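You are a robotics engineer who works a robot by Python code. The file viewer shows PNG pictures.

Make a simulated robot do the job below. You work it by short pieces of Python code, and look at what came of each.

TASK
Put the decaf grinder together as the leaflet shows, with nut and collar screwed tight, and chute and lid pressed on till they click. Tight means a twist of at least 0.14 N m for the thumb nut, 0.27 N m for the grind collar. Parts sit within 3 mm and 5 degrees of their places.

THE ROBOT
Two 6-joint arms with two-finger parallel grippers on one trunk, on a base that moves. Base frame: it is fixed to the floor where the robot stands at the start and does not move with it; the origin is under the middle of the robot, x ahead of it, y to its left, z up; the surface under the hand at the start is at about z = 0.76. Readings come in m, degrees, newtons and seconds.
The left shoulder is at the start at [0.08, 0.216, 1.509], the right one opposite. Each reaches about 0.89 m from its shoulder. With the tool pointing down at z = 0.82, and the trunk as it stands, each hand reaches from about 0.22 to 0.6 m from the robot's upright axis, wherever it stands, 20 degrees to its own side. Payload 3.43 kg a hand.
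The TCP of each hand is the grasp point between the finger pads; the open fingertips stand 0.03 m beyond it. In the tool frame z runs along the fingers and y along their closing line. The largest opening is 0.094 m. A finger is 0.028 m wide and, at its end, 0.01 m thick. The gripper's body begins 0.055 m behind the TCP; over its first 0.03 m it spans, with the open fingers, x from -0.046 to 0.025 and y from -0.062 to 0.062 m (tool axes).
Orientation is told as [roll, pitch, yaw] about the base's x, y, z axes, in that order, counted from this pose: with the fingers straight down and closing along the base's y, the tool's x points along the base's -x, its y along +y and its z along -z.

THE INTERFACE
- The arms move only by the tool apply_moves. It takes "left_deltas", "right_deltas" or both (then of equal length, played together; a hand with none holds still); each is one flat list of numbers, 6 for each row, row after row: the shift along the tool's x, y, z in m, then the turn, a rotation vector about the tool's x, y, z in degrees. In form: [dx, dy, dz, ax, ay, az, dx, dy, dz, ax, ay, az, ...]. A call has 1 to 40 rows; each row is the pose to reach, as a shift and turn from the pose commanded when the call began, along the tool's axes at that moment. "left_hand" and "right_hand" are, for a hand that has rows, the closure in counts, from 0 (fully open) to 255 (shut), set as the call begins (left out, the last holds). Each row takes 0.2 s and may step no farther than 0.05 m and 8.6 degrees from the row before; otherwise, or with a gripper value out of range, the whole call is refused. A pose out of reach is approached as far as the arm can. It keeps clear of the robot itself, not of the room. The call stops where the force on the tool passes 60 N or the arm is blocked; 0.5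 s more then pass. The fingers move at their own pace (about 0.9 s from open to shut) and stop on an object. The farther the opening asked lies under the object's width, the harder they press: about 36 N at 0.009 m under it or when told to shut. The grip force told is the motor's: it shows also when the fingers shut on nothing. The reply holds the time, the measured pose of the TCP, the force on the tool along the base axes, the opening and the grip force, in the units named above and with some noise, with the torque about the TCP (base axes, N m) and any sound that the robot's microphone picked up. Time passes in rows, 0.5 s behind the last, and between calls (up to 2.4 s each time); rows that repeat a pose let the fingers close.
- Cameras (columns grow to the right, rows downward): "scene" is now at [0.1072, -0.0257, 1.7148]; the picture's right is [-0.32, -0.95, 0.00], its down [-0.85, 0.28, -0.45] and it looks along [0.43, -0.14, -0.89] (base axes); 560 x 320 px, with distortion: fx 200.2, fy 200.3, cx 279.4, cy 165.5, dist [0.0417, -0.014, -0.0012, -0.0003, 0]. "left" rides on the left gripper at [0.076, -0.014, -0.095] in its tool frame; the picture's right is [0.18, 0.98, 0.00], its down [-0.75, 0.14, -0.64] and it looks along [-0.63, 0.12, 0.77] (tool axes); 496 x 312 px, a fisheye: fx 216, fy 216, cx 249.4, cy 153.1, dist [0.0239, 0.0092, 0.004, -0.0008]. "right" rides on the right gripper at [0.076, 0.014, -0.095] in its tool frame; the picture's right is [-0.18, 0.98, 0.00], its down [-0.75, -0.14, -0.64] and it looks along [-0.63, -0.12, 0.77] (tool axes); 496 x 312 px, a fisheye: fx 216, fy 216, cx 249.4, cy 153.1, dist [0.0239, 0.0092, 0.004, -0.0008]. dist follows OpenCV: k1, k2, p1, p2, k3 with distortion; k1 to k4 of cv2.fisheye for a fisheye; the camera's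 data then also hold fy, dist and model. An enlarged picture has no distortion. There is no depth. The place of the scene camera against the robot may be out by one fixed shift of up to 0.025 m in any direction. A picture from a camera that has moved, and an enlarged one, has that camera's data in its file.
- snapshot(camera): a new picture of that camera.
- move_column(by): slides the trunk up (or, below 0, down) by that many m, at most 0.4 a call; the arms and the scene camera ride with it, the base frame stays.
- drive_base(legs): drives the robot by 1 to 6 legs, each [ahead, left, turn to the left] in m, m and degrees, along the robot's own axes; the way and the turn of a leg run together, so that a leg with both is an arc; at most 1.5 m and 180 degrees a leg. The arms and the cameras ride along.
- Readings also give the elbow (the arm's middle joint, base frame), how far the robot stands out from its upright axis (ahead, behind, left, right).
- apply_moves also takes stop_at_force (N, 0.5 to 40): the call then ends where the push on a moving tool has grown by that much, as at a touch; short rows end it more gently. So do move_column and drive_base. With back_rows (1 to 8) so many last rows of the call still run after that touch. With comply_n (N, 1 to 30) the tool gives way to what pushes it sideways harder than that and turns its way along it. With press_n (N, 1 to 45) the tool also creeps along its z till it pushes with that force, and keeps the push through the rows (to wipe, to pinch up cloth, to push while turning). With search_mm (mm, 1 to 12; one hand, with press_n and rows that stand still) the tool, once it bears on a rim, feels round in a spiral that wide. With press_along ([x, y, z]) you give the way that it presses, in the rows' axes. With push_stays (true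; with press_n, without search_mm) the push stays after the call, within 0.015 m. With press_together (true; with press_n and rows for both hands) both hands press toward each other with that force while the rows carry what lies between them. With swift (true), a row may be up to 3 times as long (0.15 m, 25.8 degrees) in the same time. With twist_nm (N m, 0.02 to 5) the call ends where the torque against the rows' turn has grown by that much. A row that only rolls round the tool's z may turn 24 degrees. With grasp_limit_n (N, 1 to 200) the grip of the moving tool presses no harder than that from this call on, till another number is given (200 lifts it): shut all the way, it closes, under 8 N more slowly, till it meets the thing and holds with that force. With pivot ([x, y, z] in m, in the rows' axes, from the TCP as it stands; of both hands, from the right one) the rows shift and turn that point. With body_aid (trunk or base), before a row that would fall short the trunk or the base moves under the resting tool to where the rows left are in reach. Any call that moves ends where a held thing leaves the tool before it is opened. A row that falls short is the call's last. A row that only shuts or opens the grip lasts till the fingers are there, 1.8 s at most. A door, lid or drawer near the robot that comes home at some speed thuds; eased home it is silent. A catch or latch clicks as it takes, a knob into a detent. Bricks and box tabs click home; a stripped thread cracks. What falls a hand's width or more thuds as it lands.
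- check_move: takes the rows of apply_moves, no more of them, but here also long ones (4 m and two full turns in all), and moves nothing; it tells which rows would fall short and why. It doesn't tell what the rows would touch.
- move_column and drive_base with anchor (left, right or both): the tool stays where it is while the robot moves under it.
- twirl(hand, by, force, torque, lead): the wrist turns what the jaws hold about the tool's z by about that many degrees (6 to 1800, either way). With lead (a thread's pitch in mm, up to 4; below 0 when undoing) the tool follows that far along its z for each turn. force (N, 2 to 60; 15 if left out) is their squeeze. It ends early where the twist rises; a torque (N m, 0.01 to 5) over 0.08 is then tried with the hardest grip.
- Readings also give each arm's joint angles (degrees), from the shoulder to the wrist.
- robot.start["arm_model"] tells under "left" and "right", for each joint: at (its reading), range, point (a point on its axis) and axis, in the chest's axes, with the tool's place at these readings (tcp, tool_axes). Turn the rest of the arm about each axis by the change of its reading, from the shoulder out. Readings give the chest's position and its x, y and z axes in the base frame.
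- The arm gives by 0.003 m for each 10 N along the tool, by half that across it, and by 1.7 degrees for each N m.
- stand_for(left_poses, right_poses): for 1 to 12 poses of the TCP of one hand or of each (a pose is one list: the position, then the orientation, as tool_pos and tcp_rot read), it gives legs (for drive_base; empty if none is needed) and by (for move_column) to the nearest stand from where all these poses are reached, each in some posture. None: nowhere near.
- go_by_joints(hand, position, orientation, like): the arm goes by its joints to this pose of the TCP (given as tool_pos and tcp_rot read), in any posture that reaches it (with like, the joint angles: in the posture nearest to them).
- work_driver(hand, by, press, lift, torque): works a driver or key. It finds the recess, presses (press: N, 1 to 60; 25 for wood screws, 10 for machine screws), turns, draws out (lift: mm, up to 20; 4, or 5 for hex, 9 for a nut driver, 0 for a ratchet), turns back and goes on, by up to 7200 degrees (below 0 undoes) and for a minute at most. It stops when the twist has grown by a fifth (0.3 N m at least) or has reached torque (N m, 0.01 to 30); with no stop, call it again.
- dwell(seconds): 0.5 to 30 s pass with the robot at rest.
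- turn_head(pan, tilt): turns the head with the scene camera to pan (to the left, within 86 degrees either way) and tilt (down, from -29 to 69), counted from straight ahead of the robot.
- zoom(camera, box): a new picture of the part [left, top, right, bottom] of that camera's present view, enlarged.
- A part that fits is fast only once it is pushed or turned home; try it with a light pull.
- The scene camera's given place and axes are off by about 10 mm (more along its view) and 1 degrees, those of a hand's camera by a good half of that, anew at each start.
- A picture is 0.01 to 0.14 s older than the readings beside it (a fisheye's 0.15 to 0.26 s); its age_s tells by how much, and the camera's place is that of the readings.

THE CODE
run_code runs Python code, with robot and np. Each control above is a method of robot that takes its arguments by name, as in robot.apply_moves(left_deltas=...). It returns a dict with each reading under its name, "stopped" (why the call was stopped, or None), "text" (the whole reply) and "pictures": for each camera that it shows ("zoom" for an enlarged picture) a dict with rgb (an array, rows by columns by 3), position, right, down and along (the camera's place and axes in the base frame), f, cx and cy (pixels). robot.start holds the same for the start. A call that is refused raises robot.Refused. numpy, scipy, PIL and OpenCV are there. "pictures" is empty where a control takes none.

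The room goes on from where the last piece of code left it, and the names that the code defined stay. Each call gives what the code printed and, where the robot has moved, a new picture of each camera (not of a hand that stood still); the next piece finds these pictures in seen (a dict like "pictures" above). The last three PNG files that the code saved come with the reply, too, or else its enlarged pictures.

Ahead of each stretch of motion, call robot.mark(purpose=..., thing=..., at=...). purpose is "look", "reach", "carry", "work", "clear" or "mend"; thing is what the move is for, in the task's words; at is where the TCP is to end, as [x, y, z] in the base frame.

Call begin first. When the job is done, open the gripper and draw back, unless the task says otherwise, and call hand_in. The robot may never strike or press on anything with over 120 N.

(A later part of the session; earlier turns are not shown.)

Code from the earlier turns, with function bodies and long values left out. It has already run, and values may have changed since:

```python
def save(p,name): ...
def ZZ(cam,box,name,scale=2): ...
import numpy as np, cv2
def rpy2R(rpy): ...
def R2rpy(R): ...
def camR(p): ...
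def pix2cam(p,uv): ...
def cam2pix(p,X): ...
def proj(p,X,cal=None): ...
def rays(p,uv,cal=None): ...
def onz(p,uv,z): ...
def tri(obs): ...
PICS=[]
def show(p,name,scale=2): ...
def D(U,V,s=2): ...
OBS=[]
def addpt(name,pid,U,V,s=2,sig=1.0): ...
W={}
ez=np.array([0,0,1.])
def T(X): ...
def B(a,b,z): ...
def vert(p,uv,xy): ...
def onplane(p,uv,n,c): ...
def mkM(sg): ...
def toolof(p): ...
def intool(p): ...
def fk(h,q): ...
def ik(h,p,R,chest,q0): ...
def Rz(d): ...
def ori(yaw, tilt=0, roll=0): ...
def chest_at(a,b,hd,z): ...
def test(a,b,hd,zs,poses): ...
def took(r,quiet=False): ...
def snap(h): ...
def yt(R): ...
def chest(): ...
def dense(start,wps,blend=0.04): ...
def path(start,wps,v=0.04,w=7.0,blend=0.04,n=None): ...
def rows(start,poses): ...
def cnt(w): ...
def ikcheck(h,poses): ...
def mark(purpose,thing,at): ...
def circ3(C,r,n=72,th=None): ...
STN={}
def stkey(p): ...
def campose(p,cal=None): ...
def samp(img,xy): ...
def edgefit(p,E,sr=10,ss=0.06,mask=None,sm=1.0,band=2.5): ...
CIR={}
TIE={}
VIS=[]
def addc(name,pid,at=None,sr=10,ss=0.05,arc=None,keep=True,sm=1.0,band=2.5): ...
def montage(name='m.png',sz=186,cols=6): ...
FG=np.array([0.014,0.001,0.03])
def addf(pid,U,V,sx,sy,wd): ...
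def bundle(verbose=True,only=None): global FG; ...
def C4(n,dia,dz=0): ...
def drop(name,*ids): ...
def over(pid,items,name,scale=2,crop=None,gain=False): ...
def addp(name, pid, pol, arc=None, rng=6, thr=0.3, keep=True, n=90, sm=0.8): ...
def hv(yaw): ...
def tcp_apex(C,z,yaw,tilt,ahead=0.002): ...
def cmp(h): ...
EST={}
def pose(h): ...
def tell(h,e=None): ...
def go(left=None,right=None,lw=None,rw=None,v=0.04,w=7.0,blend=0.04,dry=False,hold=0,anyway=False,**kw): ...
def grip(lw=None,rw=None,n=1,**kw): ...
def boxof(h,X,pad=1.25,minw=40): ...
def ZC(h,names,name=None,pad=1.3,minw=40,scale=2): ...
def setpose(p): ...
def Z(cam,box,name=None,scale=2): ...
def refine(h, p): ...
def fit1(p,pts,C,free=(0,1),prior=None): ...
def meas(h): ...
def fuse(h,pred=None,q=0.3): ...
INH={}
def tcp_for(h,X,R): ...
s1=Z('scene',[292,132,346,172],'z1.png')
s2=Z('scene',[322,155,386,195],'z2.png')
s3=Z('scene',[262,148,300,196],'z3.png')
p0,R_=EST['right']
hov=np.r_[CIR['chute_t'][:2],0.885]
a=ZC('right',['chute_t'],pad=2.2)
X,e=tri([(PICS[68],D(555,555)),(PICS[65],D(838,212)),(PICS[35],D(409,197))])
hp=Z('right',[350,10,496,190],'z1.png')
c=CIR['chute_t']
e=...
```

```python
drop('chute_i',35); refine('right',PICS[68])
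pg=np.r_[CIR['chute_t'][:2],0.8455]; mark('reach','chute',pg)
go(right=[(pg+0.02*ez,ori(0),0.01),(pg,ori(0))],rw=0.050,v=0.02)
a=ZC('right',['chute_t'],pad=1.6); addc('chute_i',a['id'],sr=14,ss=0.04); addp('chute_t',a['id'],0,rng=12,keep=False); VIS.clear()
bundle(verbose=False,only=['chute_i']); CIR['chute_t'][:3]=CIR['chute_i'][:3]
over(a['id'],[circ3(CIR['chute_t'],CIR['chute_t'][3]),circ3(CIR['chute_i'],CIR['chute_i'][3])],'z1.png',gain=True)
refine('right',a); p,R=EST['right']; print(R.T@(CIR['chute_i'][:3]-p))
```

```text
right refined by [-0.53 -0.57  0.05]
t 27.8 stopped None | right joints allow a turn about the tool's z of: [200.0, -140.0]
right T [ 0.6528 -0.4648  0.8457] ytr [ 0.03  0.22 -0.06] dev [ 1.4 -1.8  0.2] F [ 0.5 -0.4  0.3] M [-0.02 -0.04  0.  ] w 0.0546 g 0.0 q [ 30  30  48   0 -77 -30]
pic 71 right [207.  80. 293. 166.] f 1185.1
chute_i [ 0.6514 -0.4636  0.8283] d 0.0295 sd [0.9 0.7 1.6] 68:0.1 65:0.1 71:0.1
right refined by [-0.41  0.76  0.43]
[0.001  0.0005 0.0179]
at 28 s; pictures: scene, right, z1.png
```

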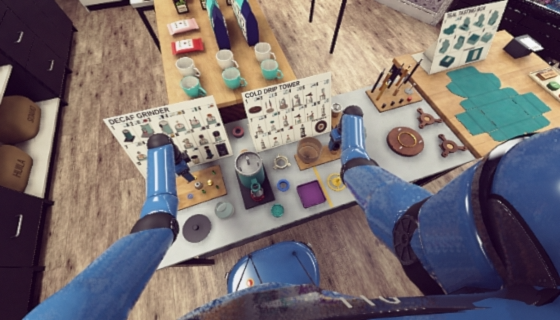

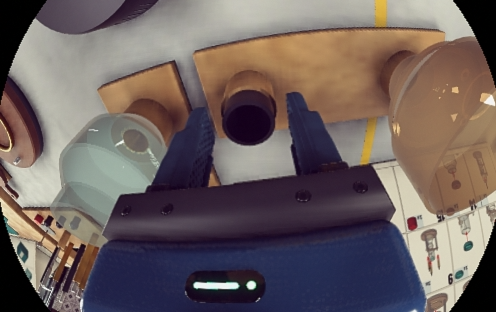

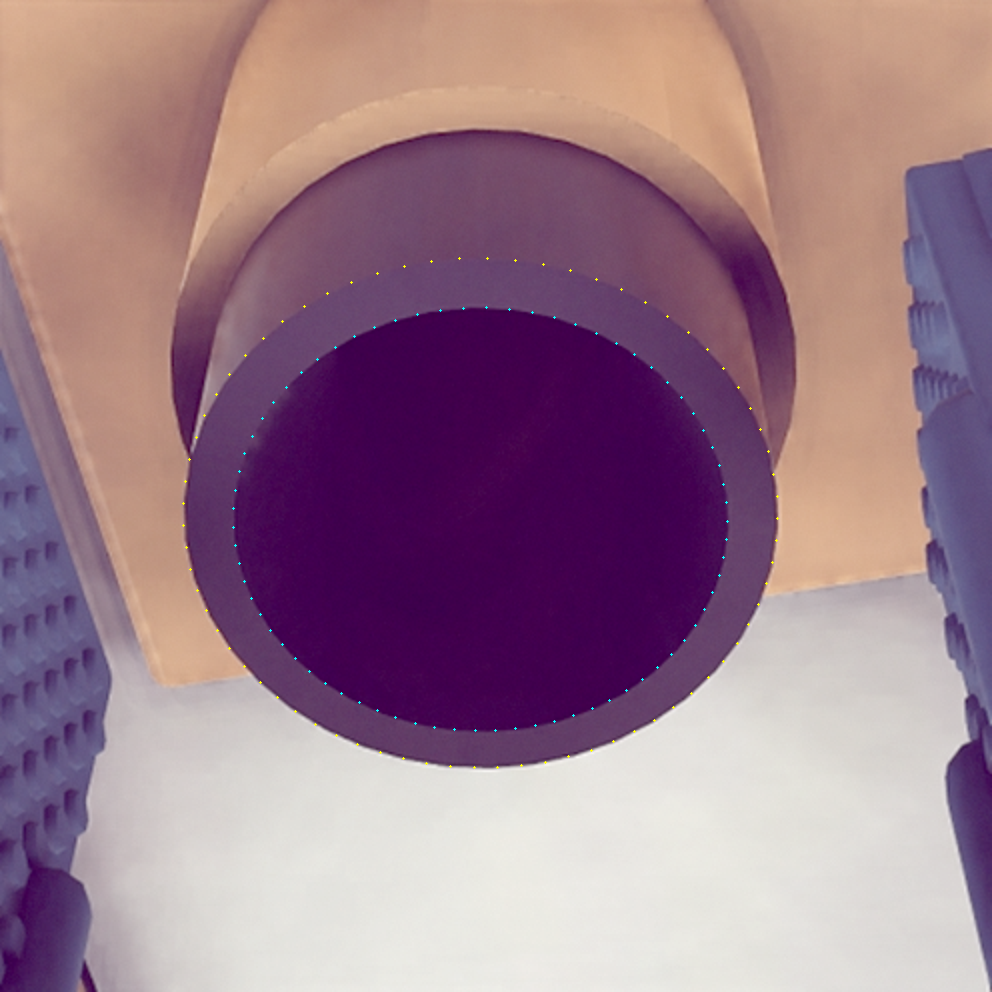

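```python
grip(rw=0,grasp_limit_n=200)
def inhand(h,name,pol=None,free=(0,1),at=None,sr=10,rng=8,arc=None,pad=1.6,C=None,tight=False):
    # circle of a held part, in the tool frame
    p,R=EST[h]; CIR['tmp']=np.array(CIR[name] if C is None else C,float); a=ZC(h,['tmp'],pad=pad)
    pts=addc('tmp',a['id'],sr=sr,ss=0.03,keep=False,arc=arc) if pol is None else addp('tmp',a['id'],pol,arc,rng=rng,keep=False)
    c,e=fit1(a,pts,CIR['tmp'],free); c2,e2=fit1(a,pts,CIR['tmp'],(0,1,2))
    print(name,'in tool',R.T@(c[:3]-p),round(e,2),'free z',R.T@(c2[:3]-p),round(e2,2)); return R.T@(c[:3]-p),a
INH['right'],a=inhand('right','chute_i'); VIS.clear()
p0,R_=EST['right']; R=ori(0)
pre=tcp_for('right',CIR['hold_i'][:3]+[0,0,0.018+0.037+0.008],R); print(T(pre))
mark('carry','chute',pre)
go(right=[(p0+0.085*ez,R_,0.035),(B(0.535,-0.38,0.965),R,0.06),(pre,R)])
a=Z('right',[195,45,305,155]); p,R=EST['right']; cc=p+R@INH['right']
over(a['id'],[circ3(cc,CIR['chute_i'][3]),circ3(CIR['hold_o'],CIR['hold_o'][3]),circ3(CIR['hold_i'],CIR['hold_i'][3])],'z1.png',gain=True); print(a['id'])
s=Z('scene',boxof('scene',np.array([cc,CIR['hold_i'][:3]]),minw=40),'z2.png'); l=Z('left',boxof('left',np.array([cc,CIR['hold_i'][:3]]),pad=2),'z3.png')
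```

```text
t 28.6 stopped None | right joints allow a turn about the tool's z of: [200.0, -140.0]
right T [ 0.6528 -0.4648  0.8456] ytr [ 0.04  0.17 -0.05] dev [ 0.4 -0.7 -0.5] F [0.1 0.5 0.1] M [-0.    0.01 -0.01] w 0.0349 g 35.4 q [ 30  30  47   0 -77 -30]
pic 72 right [214.  88. 285. 159.] f 1453.4
chute_i in tool [0.0011 0.0003 0.0174] 0.57 free z [0.0014 0.0004 0.0169] 0.23
[ 0.5454 -0.0323  0.9727]
t 32.2 stopped None | right joints allow a turn about the tool's z of: [140.0, -200.0]
right T [ 0.5466 -0.0312  0.9743] ytr [-0.03 -0.02 -0.17] dev [1.2 1.1 1.6] F [0.3 0.3 0.1] M [ 0.01  0.01 -0.01] w 0.0349 g 35.7 q [ -27    6  106    0 -112   27]
73
at 32 s; pictures: scene, right, z1.png, z2.png, z3.png
```

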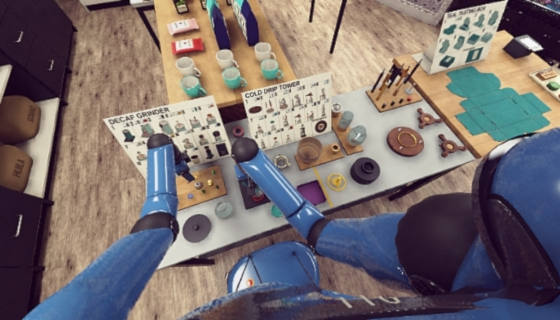

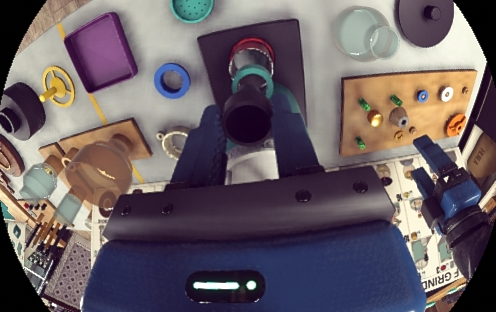

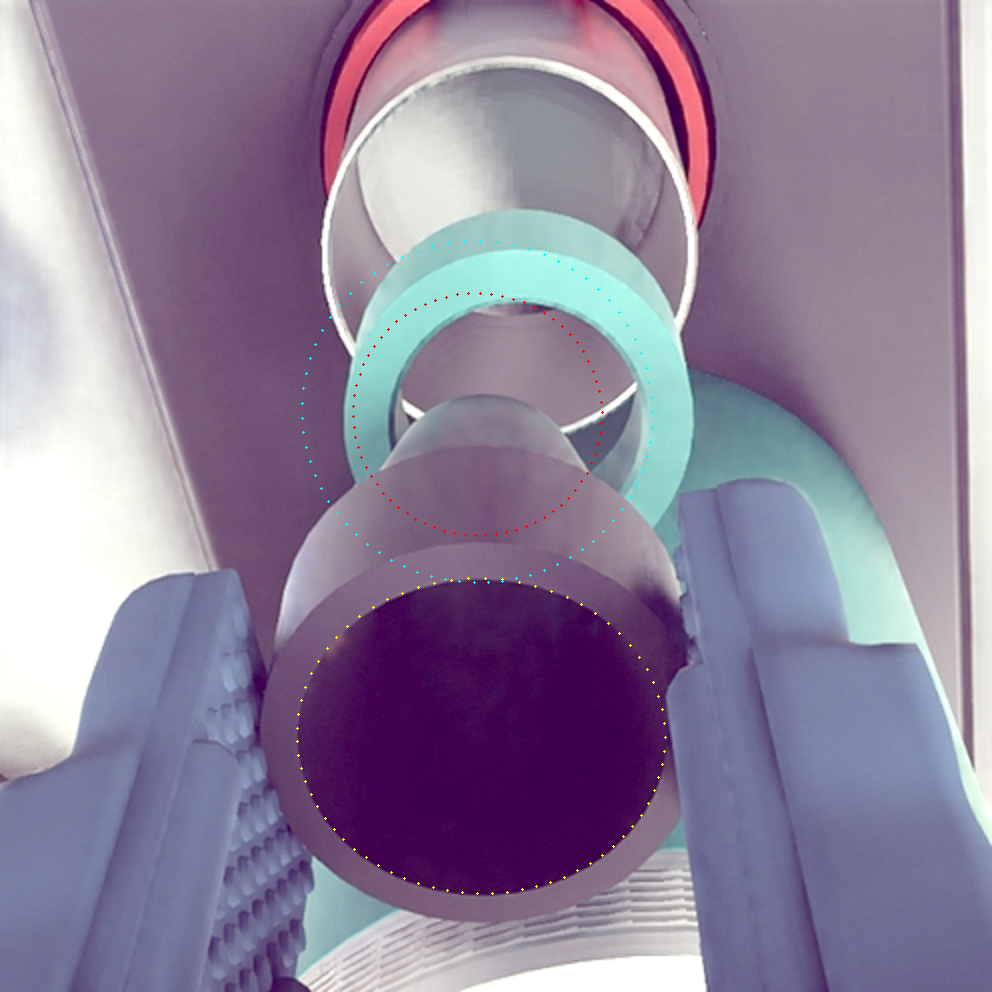

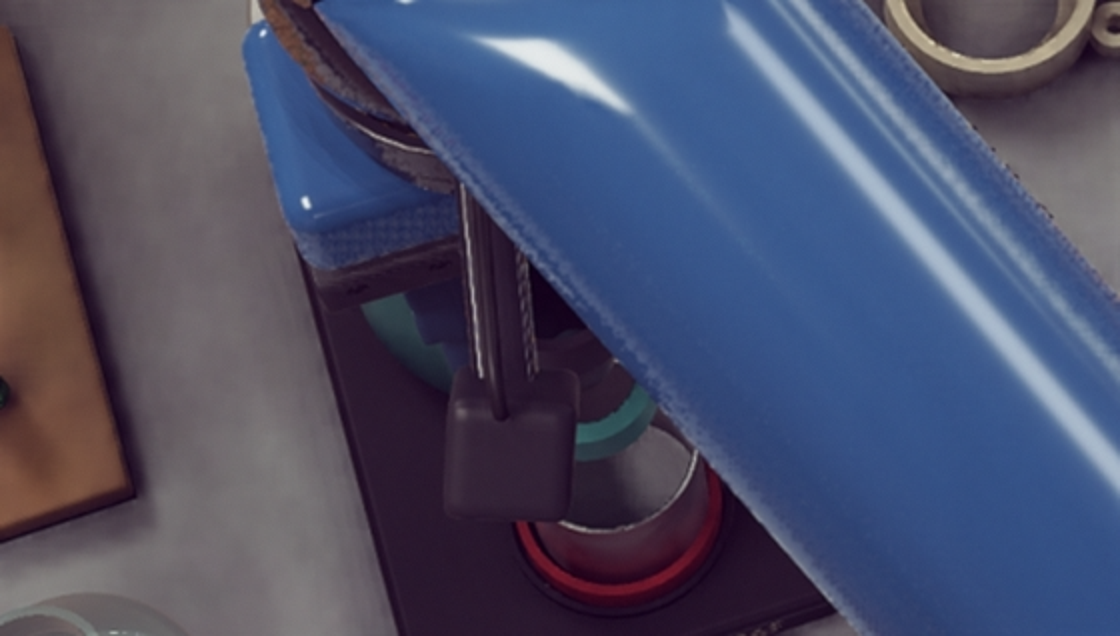

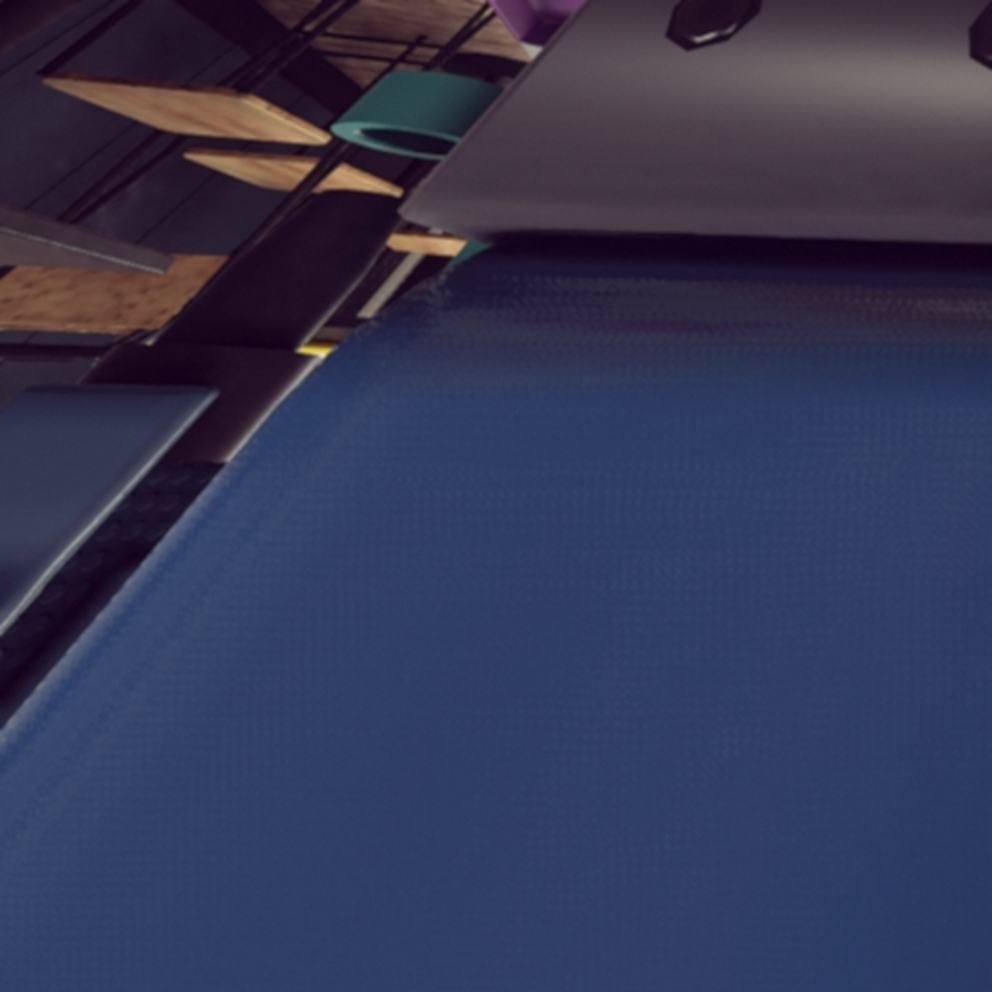

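```python
def path(start,wps,v=0.04,w=7.0,blend=0.04,n=None):
    pts,us,sl=dense(start,wps,blend); Q=sl(us)
    ds=np.maximum(np.linalg.norm(np.diff(pts,axis=0),axis=1)/v,np.degrees((Q[1:]*Q[:-1].inv()).magnitude())/w)+1e-9
    s=np.r_[0,np.cumsum(ds)]; S=s[-1]
    def wts(N):
        wt=np.ones(N); wt[0]=0.45
        for k,x in enumerate((0.025,0.2,0.6)):
            if N-1-k>=0: wt[N-1-k]=min(wt[N-1-k],x)
        return wt
    N=n or 3
    while n is None and wts(N).sum()<S*0.98: N+=1
    wt=wts(N); c=np.cumsum(wt)/wt.sum()*S
    return [(np.array([np.interp(x,s,pts[:,k]) for k in range(3)]),sl(float(np.interp(x,s,us))).as_matrix()) for x in c]
pre2=pre-0.004*ez; mark('carry','chute',pre2)
go(right=[(pre2,ori(0))],v=0.01)
a=Z('right',[195,45,305,155]); p,R=EST['right']; cc=p+R@INH['right']; print(a['id'],T(cc))
over(a['id'],[circ3(cc,CIR['chute_i'][3]),circ3(CIR['hold_o'],CIR['hold_o'][3]),circ3(CIR['hold_i'],CIR['hold_i'][3]),circ3(cc-[0,0,0.018],0.0175),circ3(cc-[0,0,0.052],0.011)],'z1.png',gain=True)
b=Z('right',[340,50,490,170],'z2.png'); print(b['id'])
```

```text
t 32.8 stopped None | right joints allow a turn about the tool's z of: [140.0, -200.0]
right T [ 0.5459 -0.0306  0.9683] ytr [ 0.06 -0.04 -0.01] dev [ 0.5  1.7 -0.5] F [ 0.7 -0.7  0.1] M [-0.03  0.02 -0.02] w 0.0349 g 35.6 q [ -27    6  106    0 -111   27]
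76 [ 0.5448 -0.0302  0.9509]
77
at 33 s; pictures: scene, right, z1.png, z2.png
```

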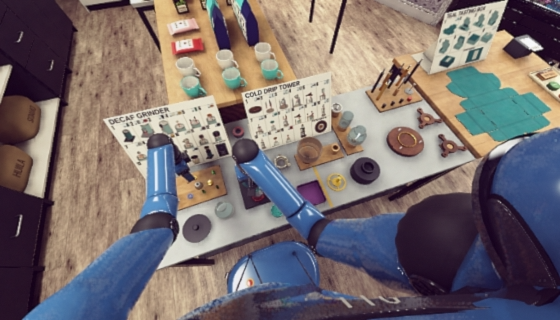

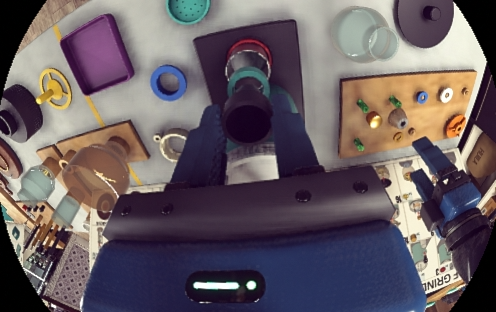

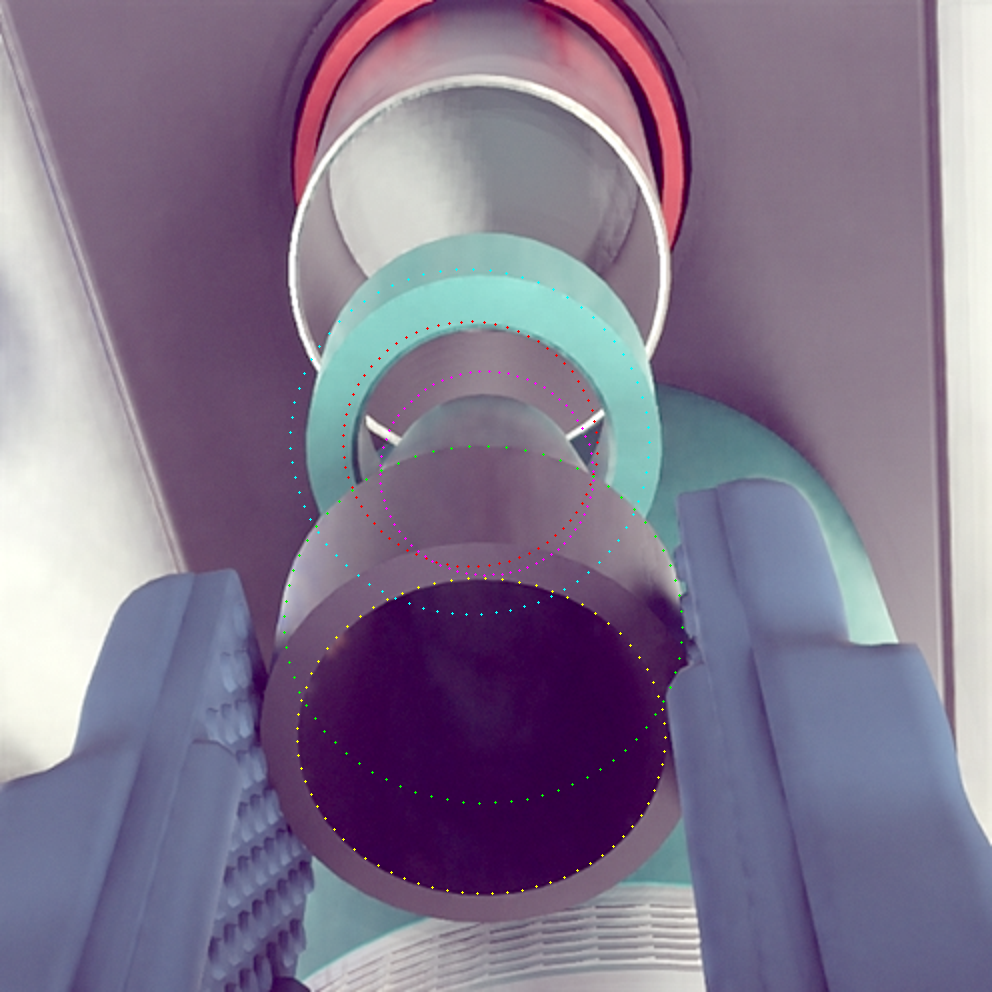

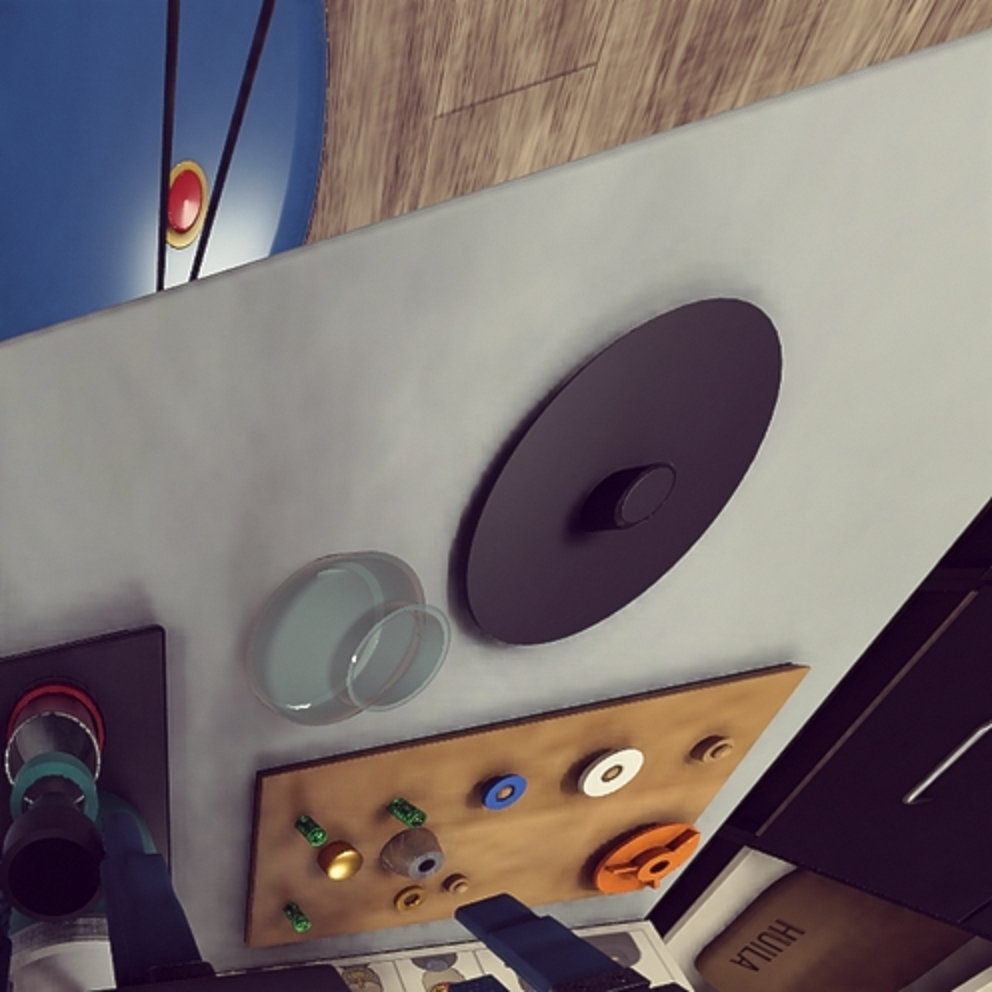

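```python
addc('hold_o',76,sr=10,ss=0.02,arc=(330,200)); addc('hold_i',76,sr=10,ss=0.02,arc=(340,190))
for n in ('white_t','blue_t'): addc(n,77,sr=4,ss=0.03)
g=ZC('right',['gask_t']); addc('gask_t',g['id'],sr=14,ss=0.02)
o=[o for o in OBS if o['name']=='hold_o' and o['pic']['id']==76][0]; c,e=fit1(PICS[76],o['uv'],CIR['hold_o']); print('direct',T(c[:3]),e)
montage(); bundle(only=['hold_o','hold_i','gask_t'])
print(STN[stkey(PICS[76])]*1000)
c,e=fit1(PICS[76],o['uv'],CIR['hold_o']); refine('right',PICS[76]); p,R=EST['right']; print('holder',T(c[:3]),'chute',T(p+R@INH['right']))
```

```text
pic 78 right [144.  60. 190. 107.] f 1796.2
direct [ 0.5451 -0.0307  0.8931] 0.4768972187498312
scene [  9.3 -18.2   2.3] [-0.49  0.29 -0.4 ] sd [1.6 1.6 1.2] [0.1  0.1  0.07]
left [ 1.4 -3.2 14.6] [0.35 0.14 0.07] sd [0.3 0.3 0.6] [0.08 0.1  0.06]
right [ 1.3  6.2 -6.5] [ 0.44 -0.11 -0.43] sd [0.2 0.4 0.6] [0.09 0.07 0.06]
station rms 0.49 0.029
hold_o [ 0.5445 -0.0318  0.893 ] d 0.0378 sd [0.4 0.3 0.5] 7:0.2 19:0.2 30:0.2 38:0.2 76:0.5
gask_t [ 0.5563 -0.1588  0.7758] d 0.0580 sd [0.5 0.3 0.5] 32:0.2 33:0.2 41:0.1 49:0.1 57:0.1 67:0.2 64:0.2 69:0.1 78:0.2
hold_i [ 0.5443 -0.0319  0.8925] d 0.0270 sd [0.4 0.3 0.5] 7:0.3 19:0.3 30:0.2 6:0.2 32:0.3 38:0.2 57:0.2 69:0.3 76:0.9
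[-1.0303 -0.0249 -1.09   -0.4552 -0.1418 -0.0061]
right refined by [-0.86 -0.91  0.86]
holder [ 0.5445 -0.0317  0.893 ] chute [ 0.5439 -0.0312  0.9518]
at 33 s; pictures: m.png
```

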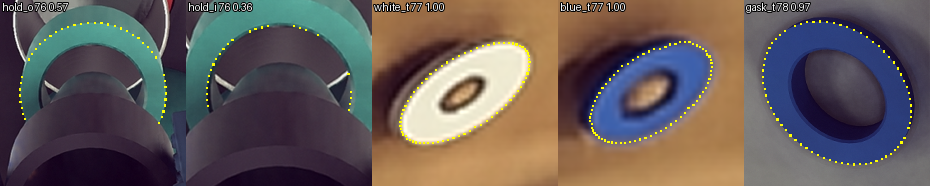

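```python
drop('hold_i',76)
R=EST['right'][1]; pk=tcp_for('right',np.r_[CIR['hold_o'][:2],0.911],R); mark('carry','chute',pk)
go(right=[(pk+0.03*ez,R,0.004),(pk-0.001*ez,R)],v=0.008,stop_at_force=4)
p,R=EST['right']; print('chute top',T(p+R@INH['right']))
a=Z('right',[195,55,305,155],'z1.png')
```

```text
t 35.3 stopped stopped in row 8 (right hand): the force on the tool changed by as much as was asked; the commanded pose now lies on the row's line, as far along as the tool got | right joints allow a turn about the tool's z of: [140.0, -190.0] ; heard: snap ; stopped in row 8 (right hand): the force on the tool changed by as much as was asked; the commanded pose now lies on the row's line, as far along as the tool got
right T [ 0.5454 -0.0321  0.9296] ytr [0.14 0.01 0.03] dev None F [ 0.7 -0.4 -1.5] M [ 0.11 -0.05  0.  ] w 0.0349 g 36.1 q [ -27    5  100    0 -104   27]
chute top [ 0.5443 -0.0318  0.9122]
at 35 s; pictures: scene, right, z1.png
```

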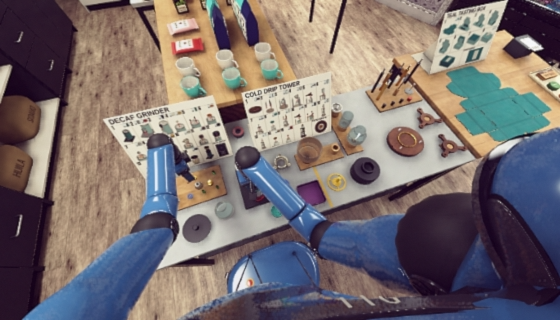

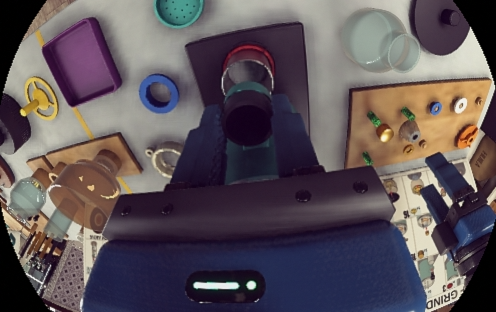

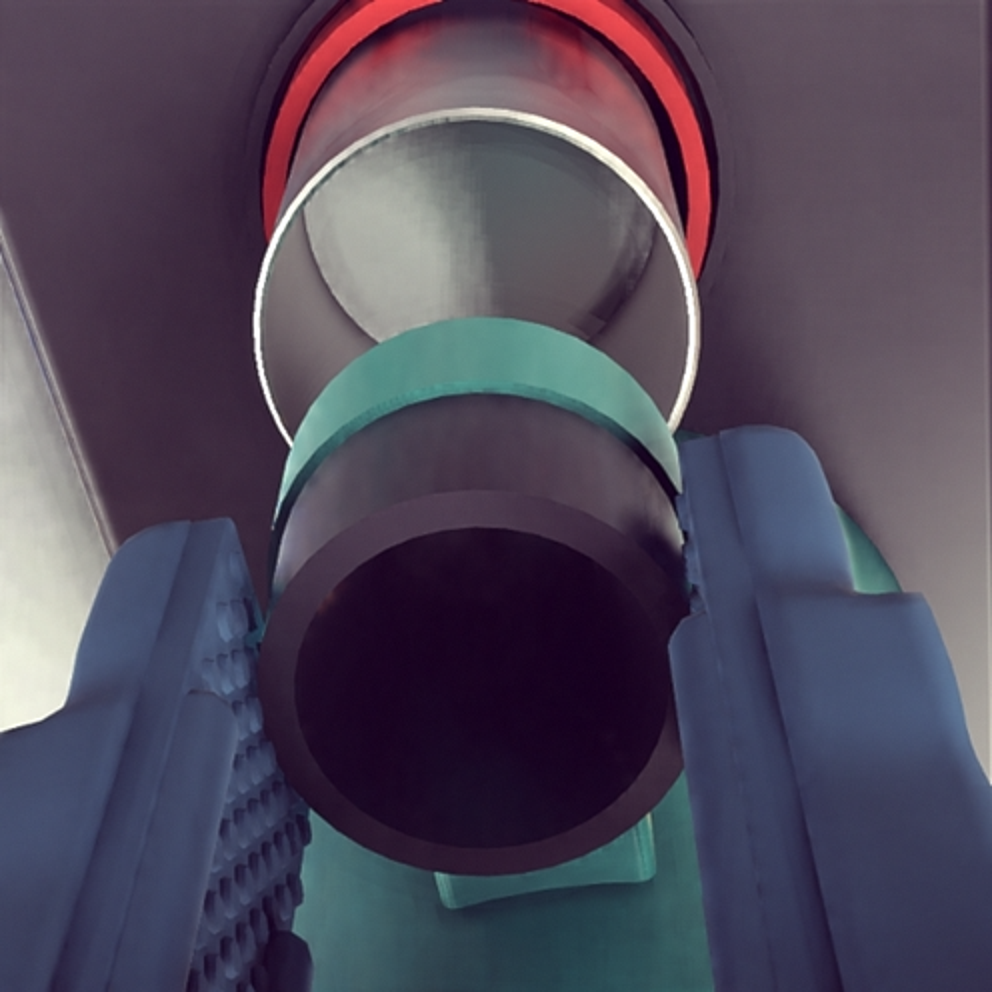

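```python
p,R=EST['right']; mark('work','chute',p-0.002*ez)
go(right=[(p-0.005*ez,R)],v=0.002,stop_at_force=12)
p2,R=EST['right']; mark('work','chute',p+0.001*ez)
go(right=[(p+0.0015*ez,R)],v=0.002,hold=1)
```

```text
t 36.7 stopped None | right joints allow a turn about the tool's z of: [140.0, -190.0]
right T [ 0.5453 -0.0321  0.9296] ytr [0.14 0.08 0.07] dev [-0.  -0.1  5. ] F [-0.6  0.6 11.4] M [ 0.05  0.06 -0.03] w 0.0349 g 36.1 q [ -27    5  100    0 -104   27]
t 37.8 stopped None | right joints allow a turn about the tool's z of: [140.0, -190.0]
right T [ 0.5453 -0.0321  0.9296] ytr [0.13 0.11 0.05] dev [-0.  -0.  -1.5] F [1.2 0.8 7.4] M [ 0.02  0.04 -0.01] w 0.0349 g 35.7 q [ -27    5  100    0 -104   27]
at 38 s; pictures: scene
```

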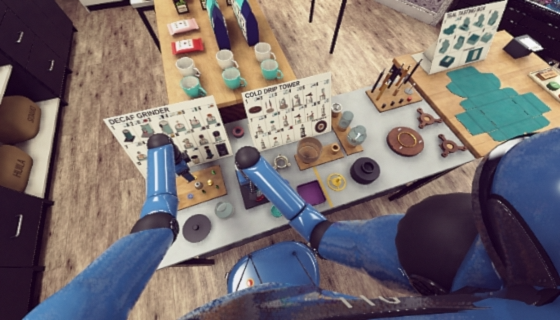

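```python
p,R=EST['right']
go(right=[(p+0.0045*ez,R)],v=0.003)
```

```text
t 38.9 stopped None | right joints allow a turn about the tool's z of: [140.0, -190.0]
right T [ 0.5452 -0.0321  0.9296] ytr [0.12 0.12 0.04] dev [-0.1 -0.  -4.5] F [ 4.   0.8 -5. ] M [ 0.11 -0.12  0.02] w 0.0349 g 35.6 q [ -27    4  100    0 -104   27]
at 39 s; pictures: scene
```

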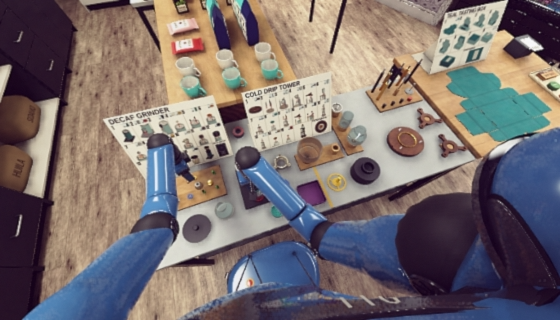

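```python
mark('clear','chute',EST['right'][0])
grip(rw=0.056,n=2)
fuse('left')
a=ZC('left',['brass_t'],pad=3.2); b=Z('left',[110,0,230,125]); c=Z('left',[170,130,250,210])
addp('brass_t',a['id'],0,rng=9,keep=False); VIS.clear()
CIR['brass_i']=CIR['brass_t']-[0,0,0,0.0055]; TIE['brass_i']='brass_t'
addc('cone_t',b['id'],sr=12,ss=0.02,arc=(330,200)); addc('blue_t',b['id'],sr=12,ss=0.02)
bundle(verbose=False,only=['cone_t','blue_t','brass_t']); print(STN[stkey(a)]*1000)
over(a['id'],[circ3(CIR['brass_t'],CIR['brass_t'][3]),circ3(CIR['brass_i'],CIR['brass_i'][3]),circ3(CIR['brass_t']-[0,0,0.005,0],CIR['brass_t'][3])],'z1.png')
over(b['id'],[circ3(CIR['blue_t'],CIR['blue_t'][3]),circ3(CIR['cone_t'],CIR['cone_t'][3]),W['s3'][None]],'z2.png'); print(b['id'],c['id'])
```

```text
t 40.8 stopped None | right joints allow a turn about the tool's z of: [140.0, -200.0]
right T [ 0.5455 -0.032   0.9289] ytr [0.08 0.22 0.12] dev [ 0.2  0.1 -0.8] F [ 0.2 -0.1  0. ] M [ 0.    0.03 -0.02] w 0.0558 g 0.0 q [ -27    4  100    0 -104   27]
pic 80 left [210.  50. 290. 129.] f 1215.3
blue_t [0.6332 0.2579 0.7844] d 0.0231 sd [0.4 0.3 0.5] 1:0.1 2:0.1 27:0.1 28:0.1 37:0.1 77:0.2 81:0.1
brass_t [0.7211 0.2304 0.7777] d 0.0220 sd [0.4 0.4 0.6] 0:0.2 27:0.2 29:0.1
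cone_t [0.6746 0.2152 0.7967] d 0.0231 sd [0.4 0.3 0.5] 0:0.1 2:0.2 27:0.1 29:0.1 37:0.2 81:0.1
[-0.0856 -0.4794 -0.5197  0.3246 -0.1538  0.0601]
81 82
at 41 s; pictures: scene, right, z1.png, z2.png
```

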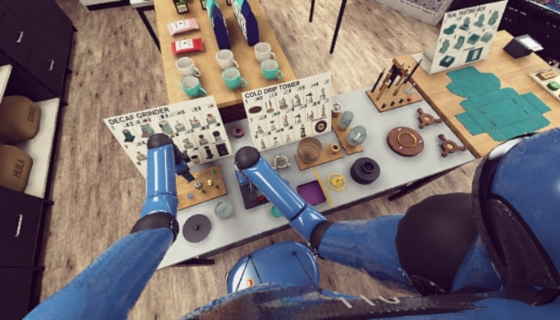

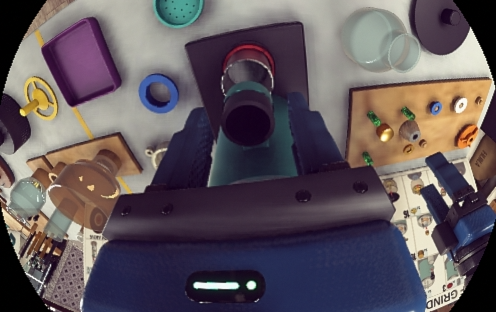

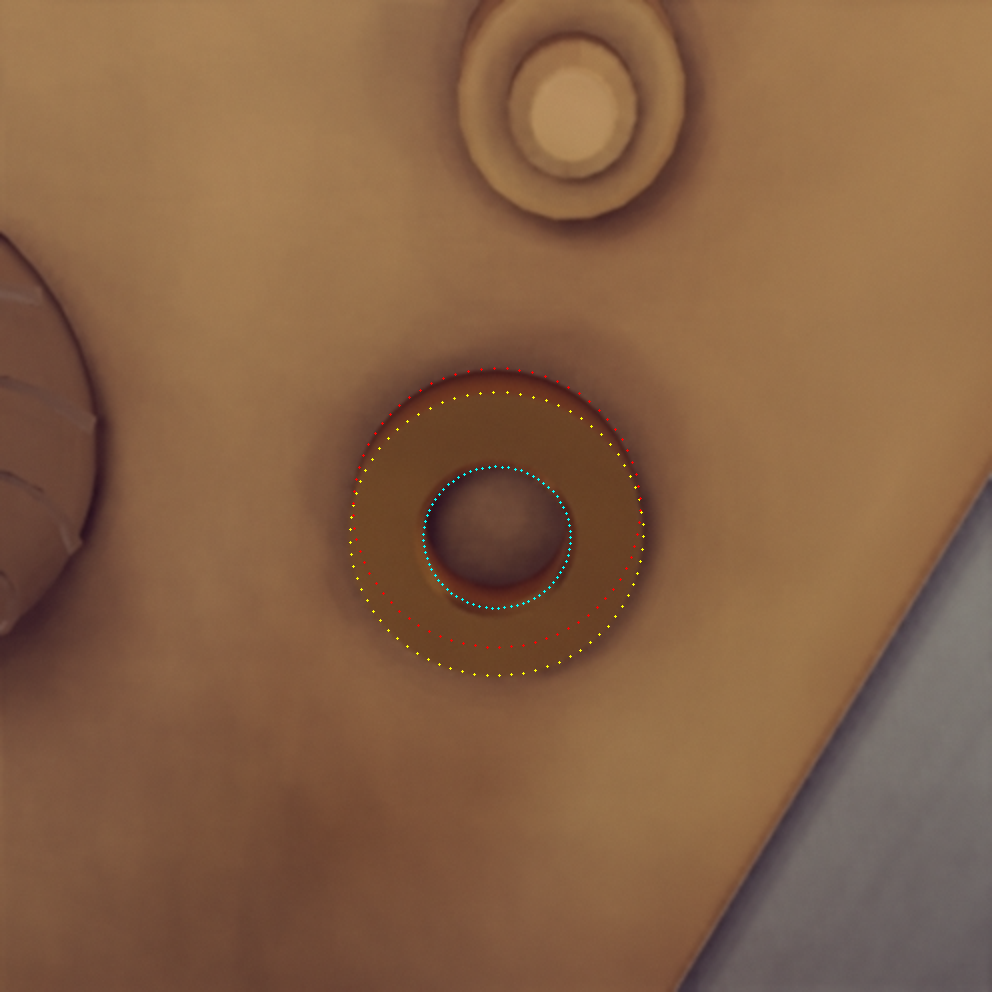

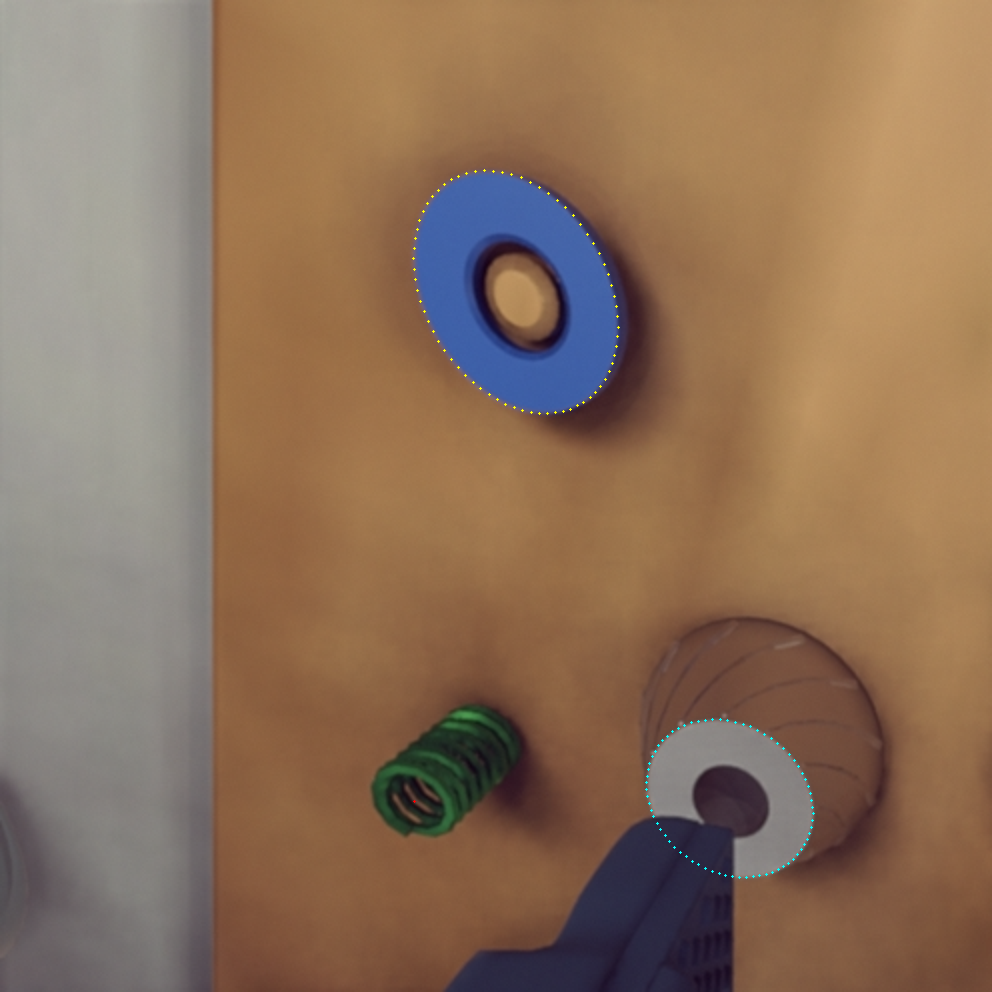

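```python
addp('brass_t',80,0,[(180,360),(50,130)],rng=2); VIS.clear(); refine('left',PICS[80])
RL=ori(-74); pg=np.r_[CIR['brass_t'][:2],0.7727+0.0013+0.03]+RL@np.array([0,0.0004,0])
p0,R_=EST['right']; park=B(0.60,-0.215,0.985)
mark('reach','brass ring',pg+0.009*ez)
go(left=[(pg+0.009*ez,RL)],right=[(p0+0.045*ez,R_,0.025),(B(0.55,-0.15,0.985),ori(10)),(park,ori(20))],lw=0.029,rw=0.075)
a=ZC('left',['brass_t'],pad=3.0)
p,R=EST['left']; print(R.T@(CIR['brass_t'][:3]-p))
over(a['id'],[circ3(CIR['brass_t'],CIR['brass_t'][3]),circ3(CIR['brass_i'],CIR['brass_i'][3])],'z1.png')
b=ZC('right',['shaft','postL','postR','postB','shaftfoot'],'z2.png',pad=1.4)
```

```text
left refined by [-0.42  0.6   0.07]
t 43.0 stopped None | left joints allow a turn about the tool's z of: [90.0, -240.0] ; right joints allow a turn about the tool's z of: [190.0, -150.0]
left T [0.721  0.2302 0.8124] ytr [-74.06   0.1   -0.08] dev [-0.5 -0.3 -0.6] F [-0.9 -0.7 -0.2] M [-0.01 -0.    0.02] w 0.0293 g 0.5 q [  0  35  32   0 -67 -75]
right T [ 0.5979 -0.2158  0.9875] ytr [19.91  0.07  0.24] dev [-2.1 -0.8  2.5] F [ 0.6 -0.5  0.1] M [0.01 0.01 0.  ] w 0.0747 g 0.1 q [   2    8  106    0 -114  -21]
pic 83 left [196.  70. 298. 172.] f 983.3
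[0.0002 0.0002 0.0347]
pic 84 right [383. 147. 451. 215.] f 792.3
at 43 s; pictures: scene, right, left, z1.png, z2.png
```

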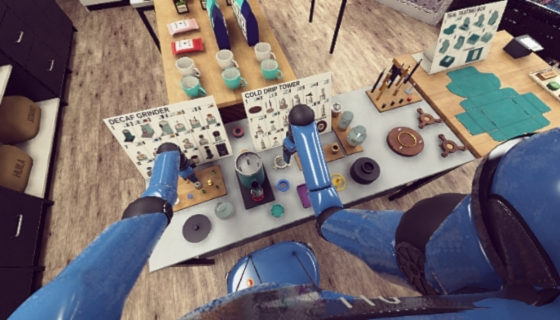

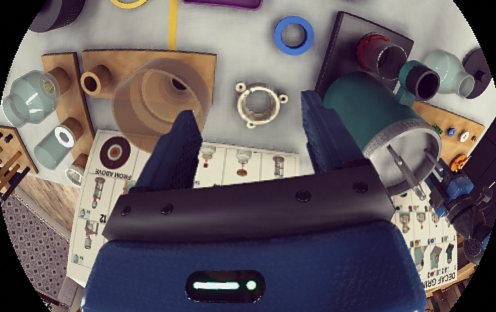

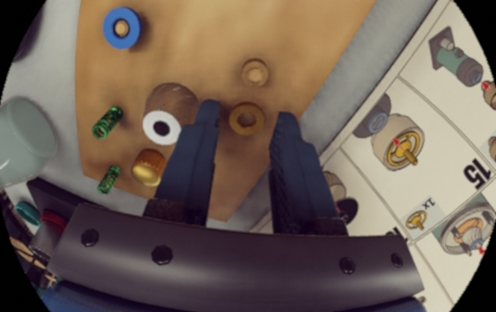

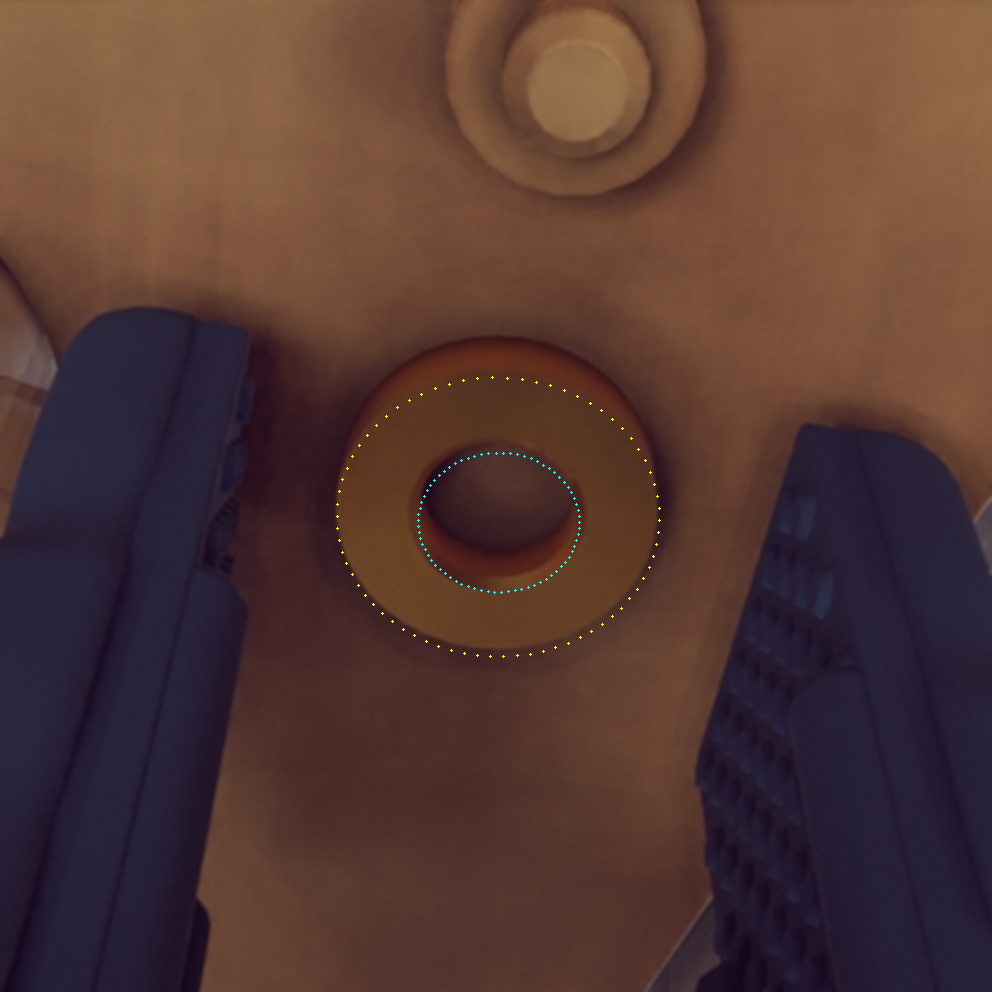

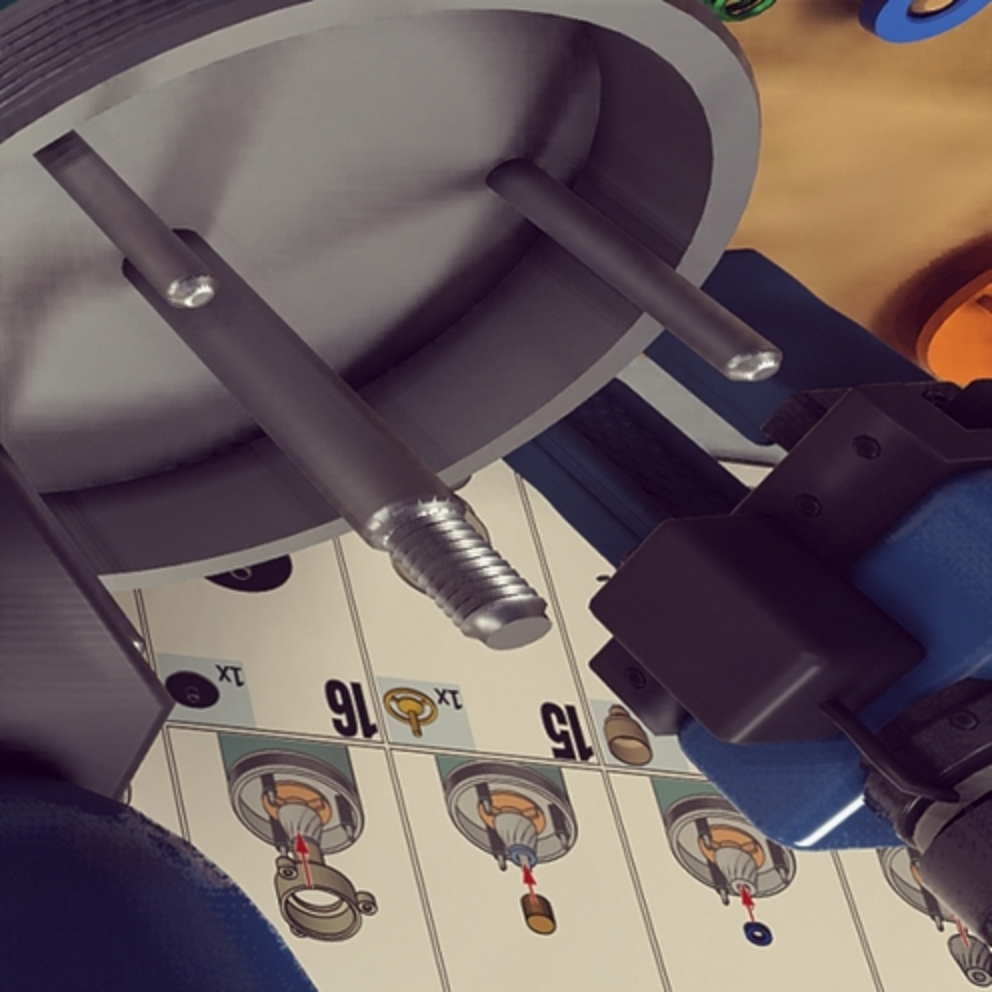

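```python
addpt('shaft',84,517,631); addpt('postL',84,757,368); addpt('postR',84,194,296)
addf(83,249,329,1,-1,0.0293); addf(83,803,425,1,1,0.0293); addf(83,696,780,-1,1,0.0293)
addp('brass_t',83,0,[(190,350),(50,130)],rng=6); VIS.clear()
bundle(only=['shaft','postL','postR','postB','brass_t']); print(FG)
refine('left',PICS[83])
pg=np.r_[CIR['brass_t'][:2],CIR['brass_t'][2]-0.005+0.0011+0.03]; mark('reach','brass ring',pg)
go(left=[(pg,EST['left'][1])],v=0.006,stop_at_force=3)
grip(lw=0,grasp_limit_n=14)
a=ZC('left',['brass_t'],'z1.png',pad=2.0)
```

```text
scene [  7.4 -18.8   0.1] [-0.55  0.42 -0.46] sd [1.6 1.6 1.1] [0.1  0.1  0.06]
left [ 1.1 -3.4 13.3] [0.35 0.23 0.08] sd [0.3 0.3 0.5] [0.07 0.09 0.05]
right [ 1.4  6.3 -8. ] [ 0.49 -0.15 -0.49] sd [0.3 0.4 0.5] [0.09 0.07 0.06]
station rms 0.52 0.027
shaft [ 0.6328 -0.0311  0.9887]  sd [0.7 0.5 0.7] 6:0.3 29:0.3 32:0.6 67:0.4 84:0.2
postL [0.6127 0.0043 0.9628]  sd [0.6 0.5 0.7] 6:0.1 29:0.3 31:0.3 67:0.2 84:0.2
postB [ 0.6743 -0.0308  0.9629]  sd [0.8 0.5 0.8] 6:0.2 29:0.2 31:0.2 67:0.0
brass_t [0.7204 0.2307 0.7777] d 0.0221 sd [0.4 0.3 0.5] 0:0.2 27:0.3 29:0.1 80:0.3 83:0.1
postR [ 0.613  -0.0669  0.9633]  sd [0.7 0.5 0.8] 6:0.2 32:0.3 67:0.3 84:0.2
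[0.0141 0.0018 0.0304]
left refined by [-0.02 -0.37  0.24]
t 44.1 stopped None | left joints allow a turn about the tool's z of: [90.0, -240.0]
left T [0.7215 0.232  0.8031] ytr [-73.99   0.08  -0.19] dev [ 1.1  1.3 -0.7] F [0.  0.8 0.2] M [ 0.02  0.01 -0.01] w 0.0293 g 0.1 q [  1  38  25   0 -63 -75]
t 45.1 stopped None | left joints allow a turn about the tool's z of: [90.0, -240.0]
left T [0.721  0.2317 0.8028] ytr [-73.99   0.05  -0.25] dev [-0.4 -0.4 -0.3] F [-0.5 -0.2  0.1] M [ 0.04 -0.04  0.02] w 0.0214 g 13.0 q [  1  38  25   0 -63 -75]
pic 85 left [209.  95. 281. 167.] f 1441.2
at 45 s; pictures: scene, left, z1.png
```

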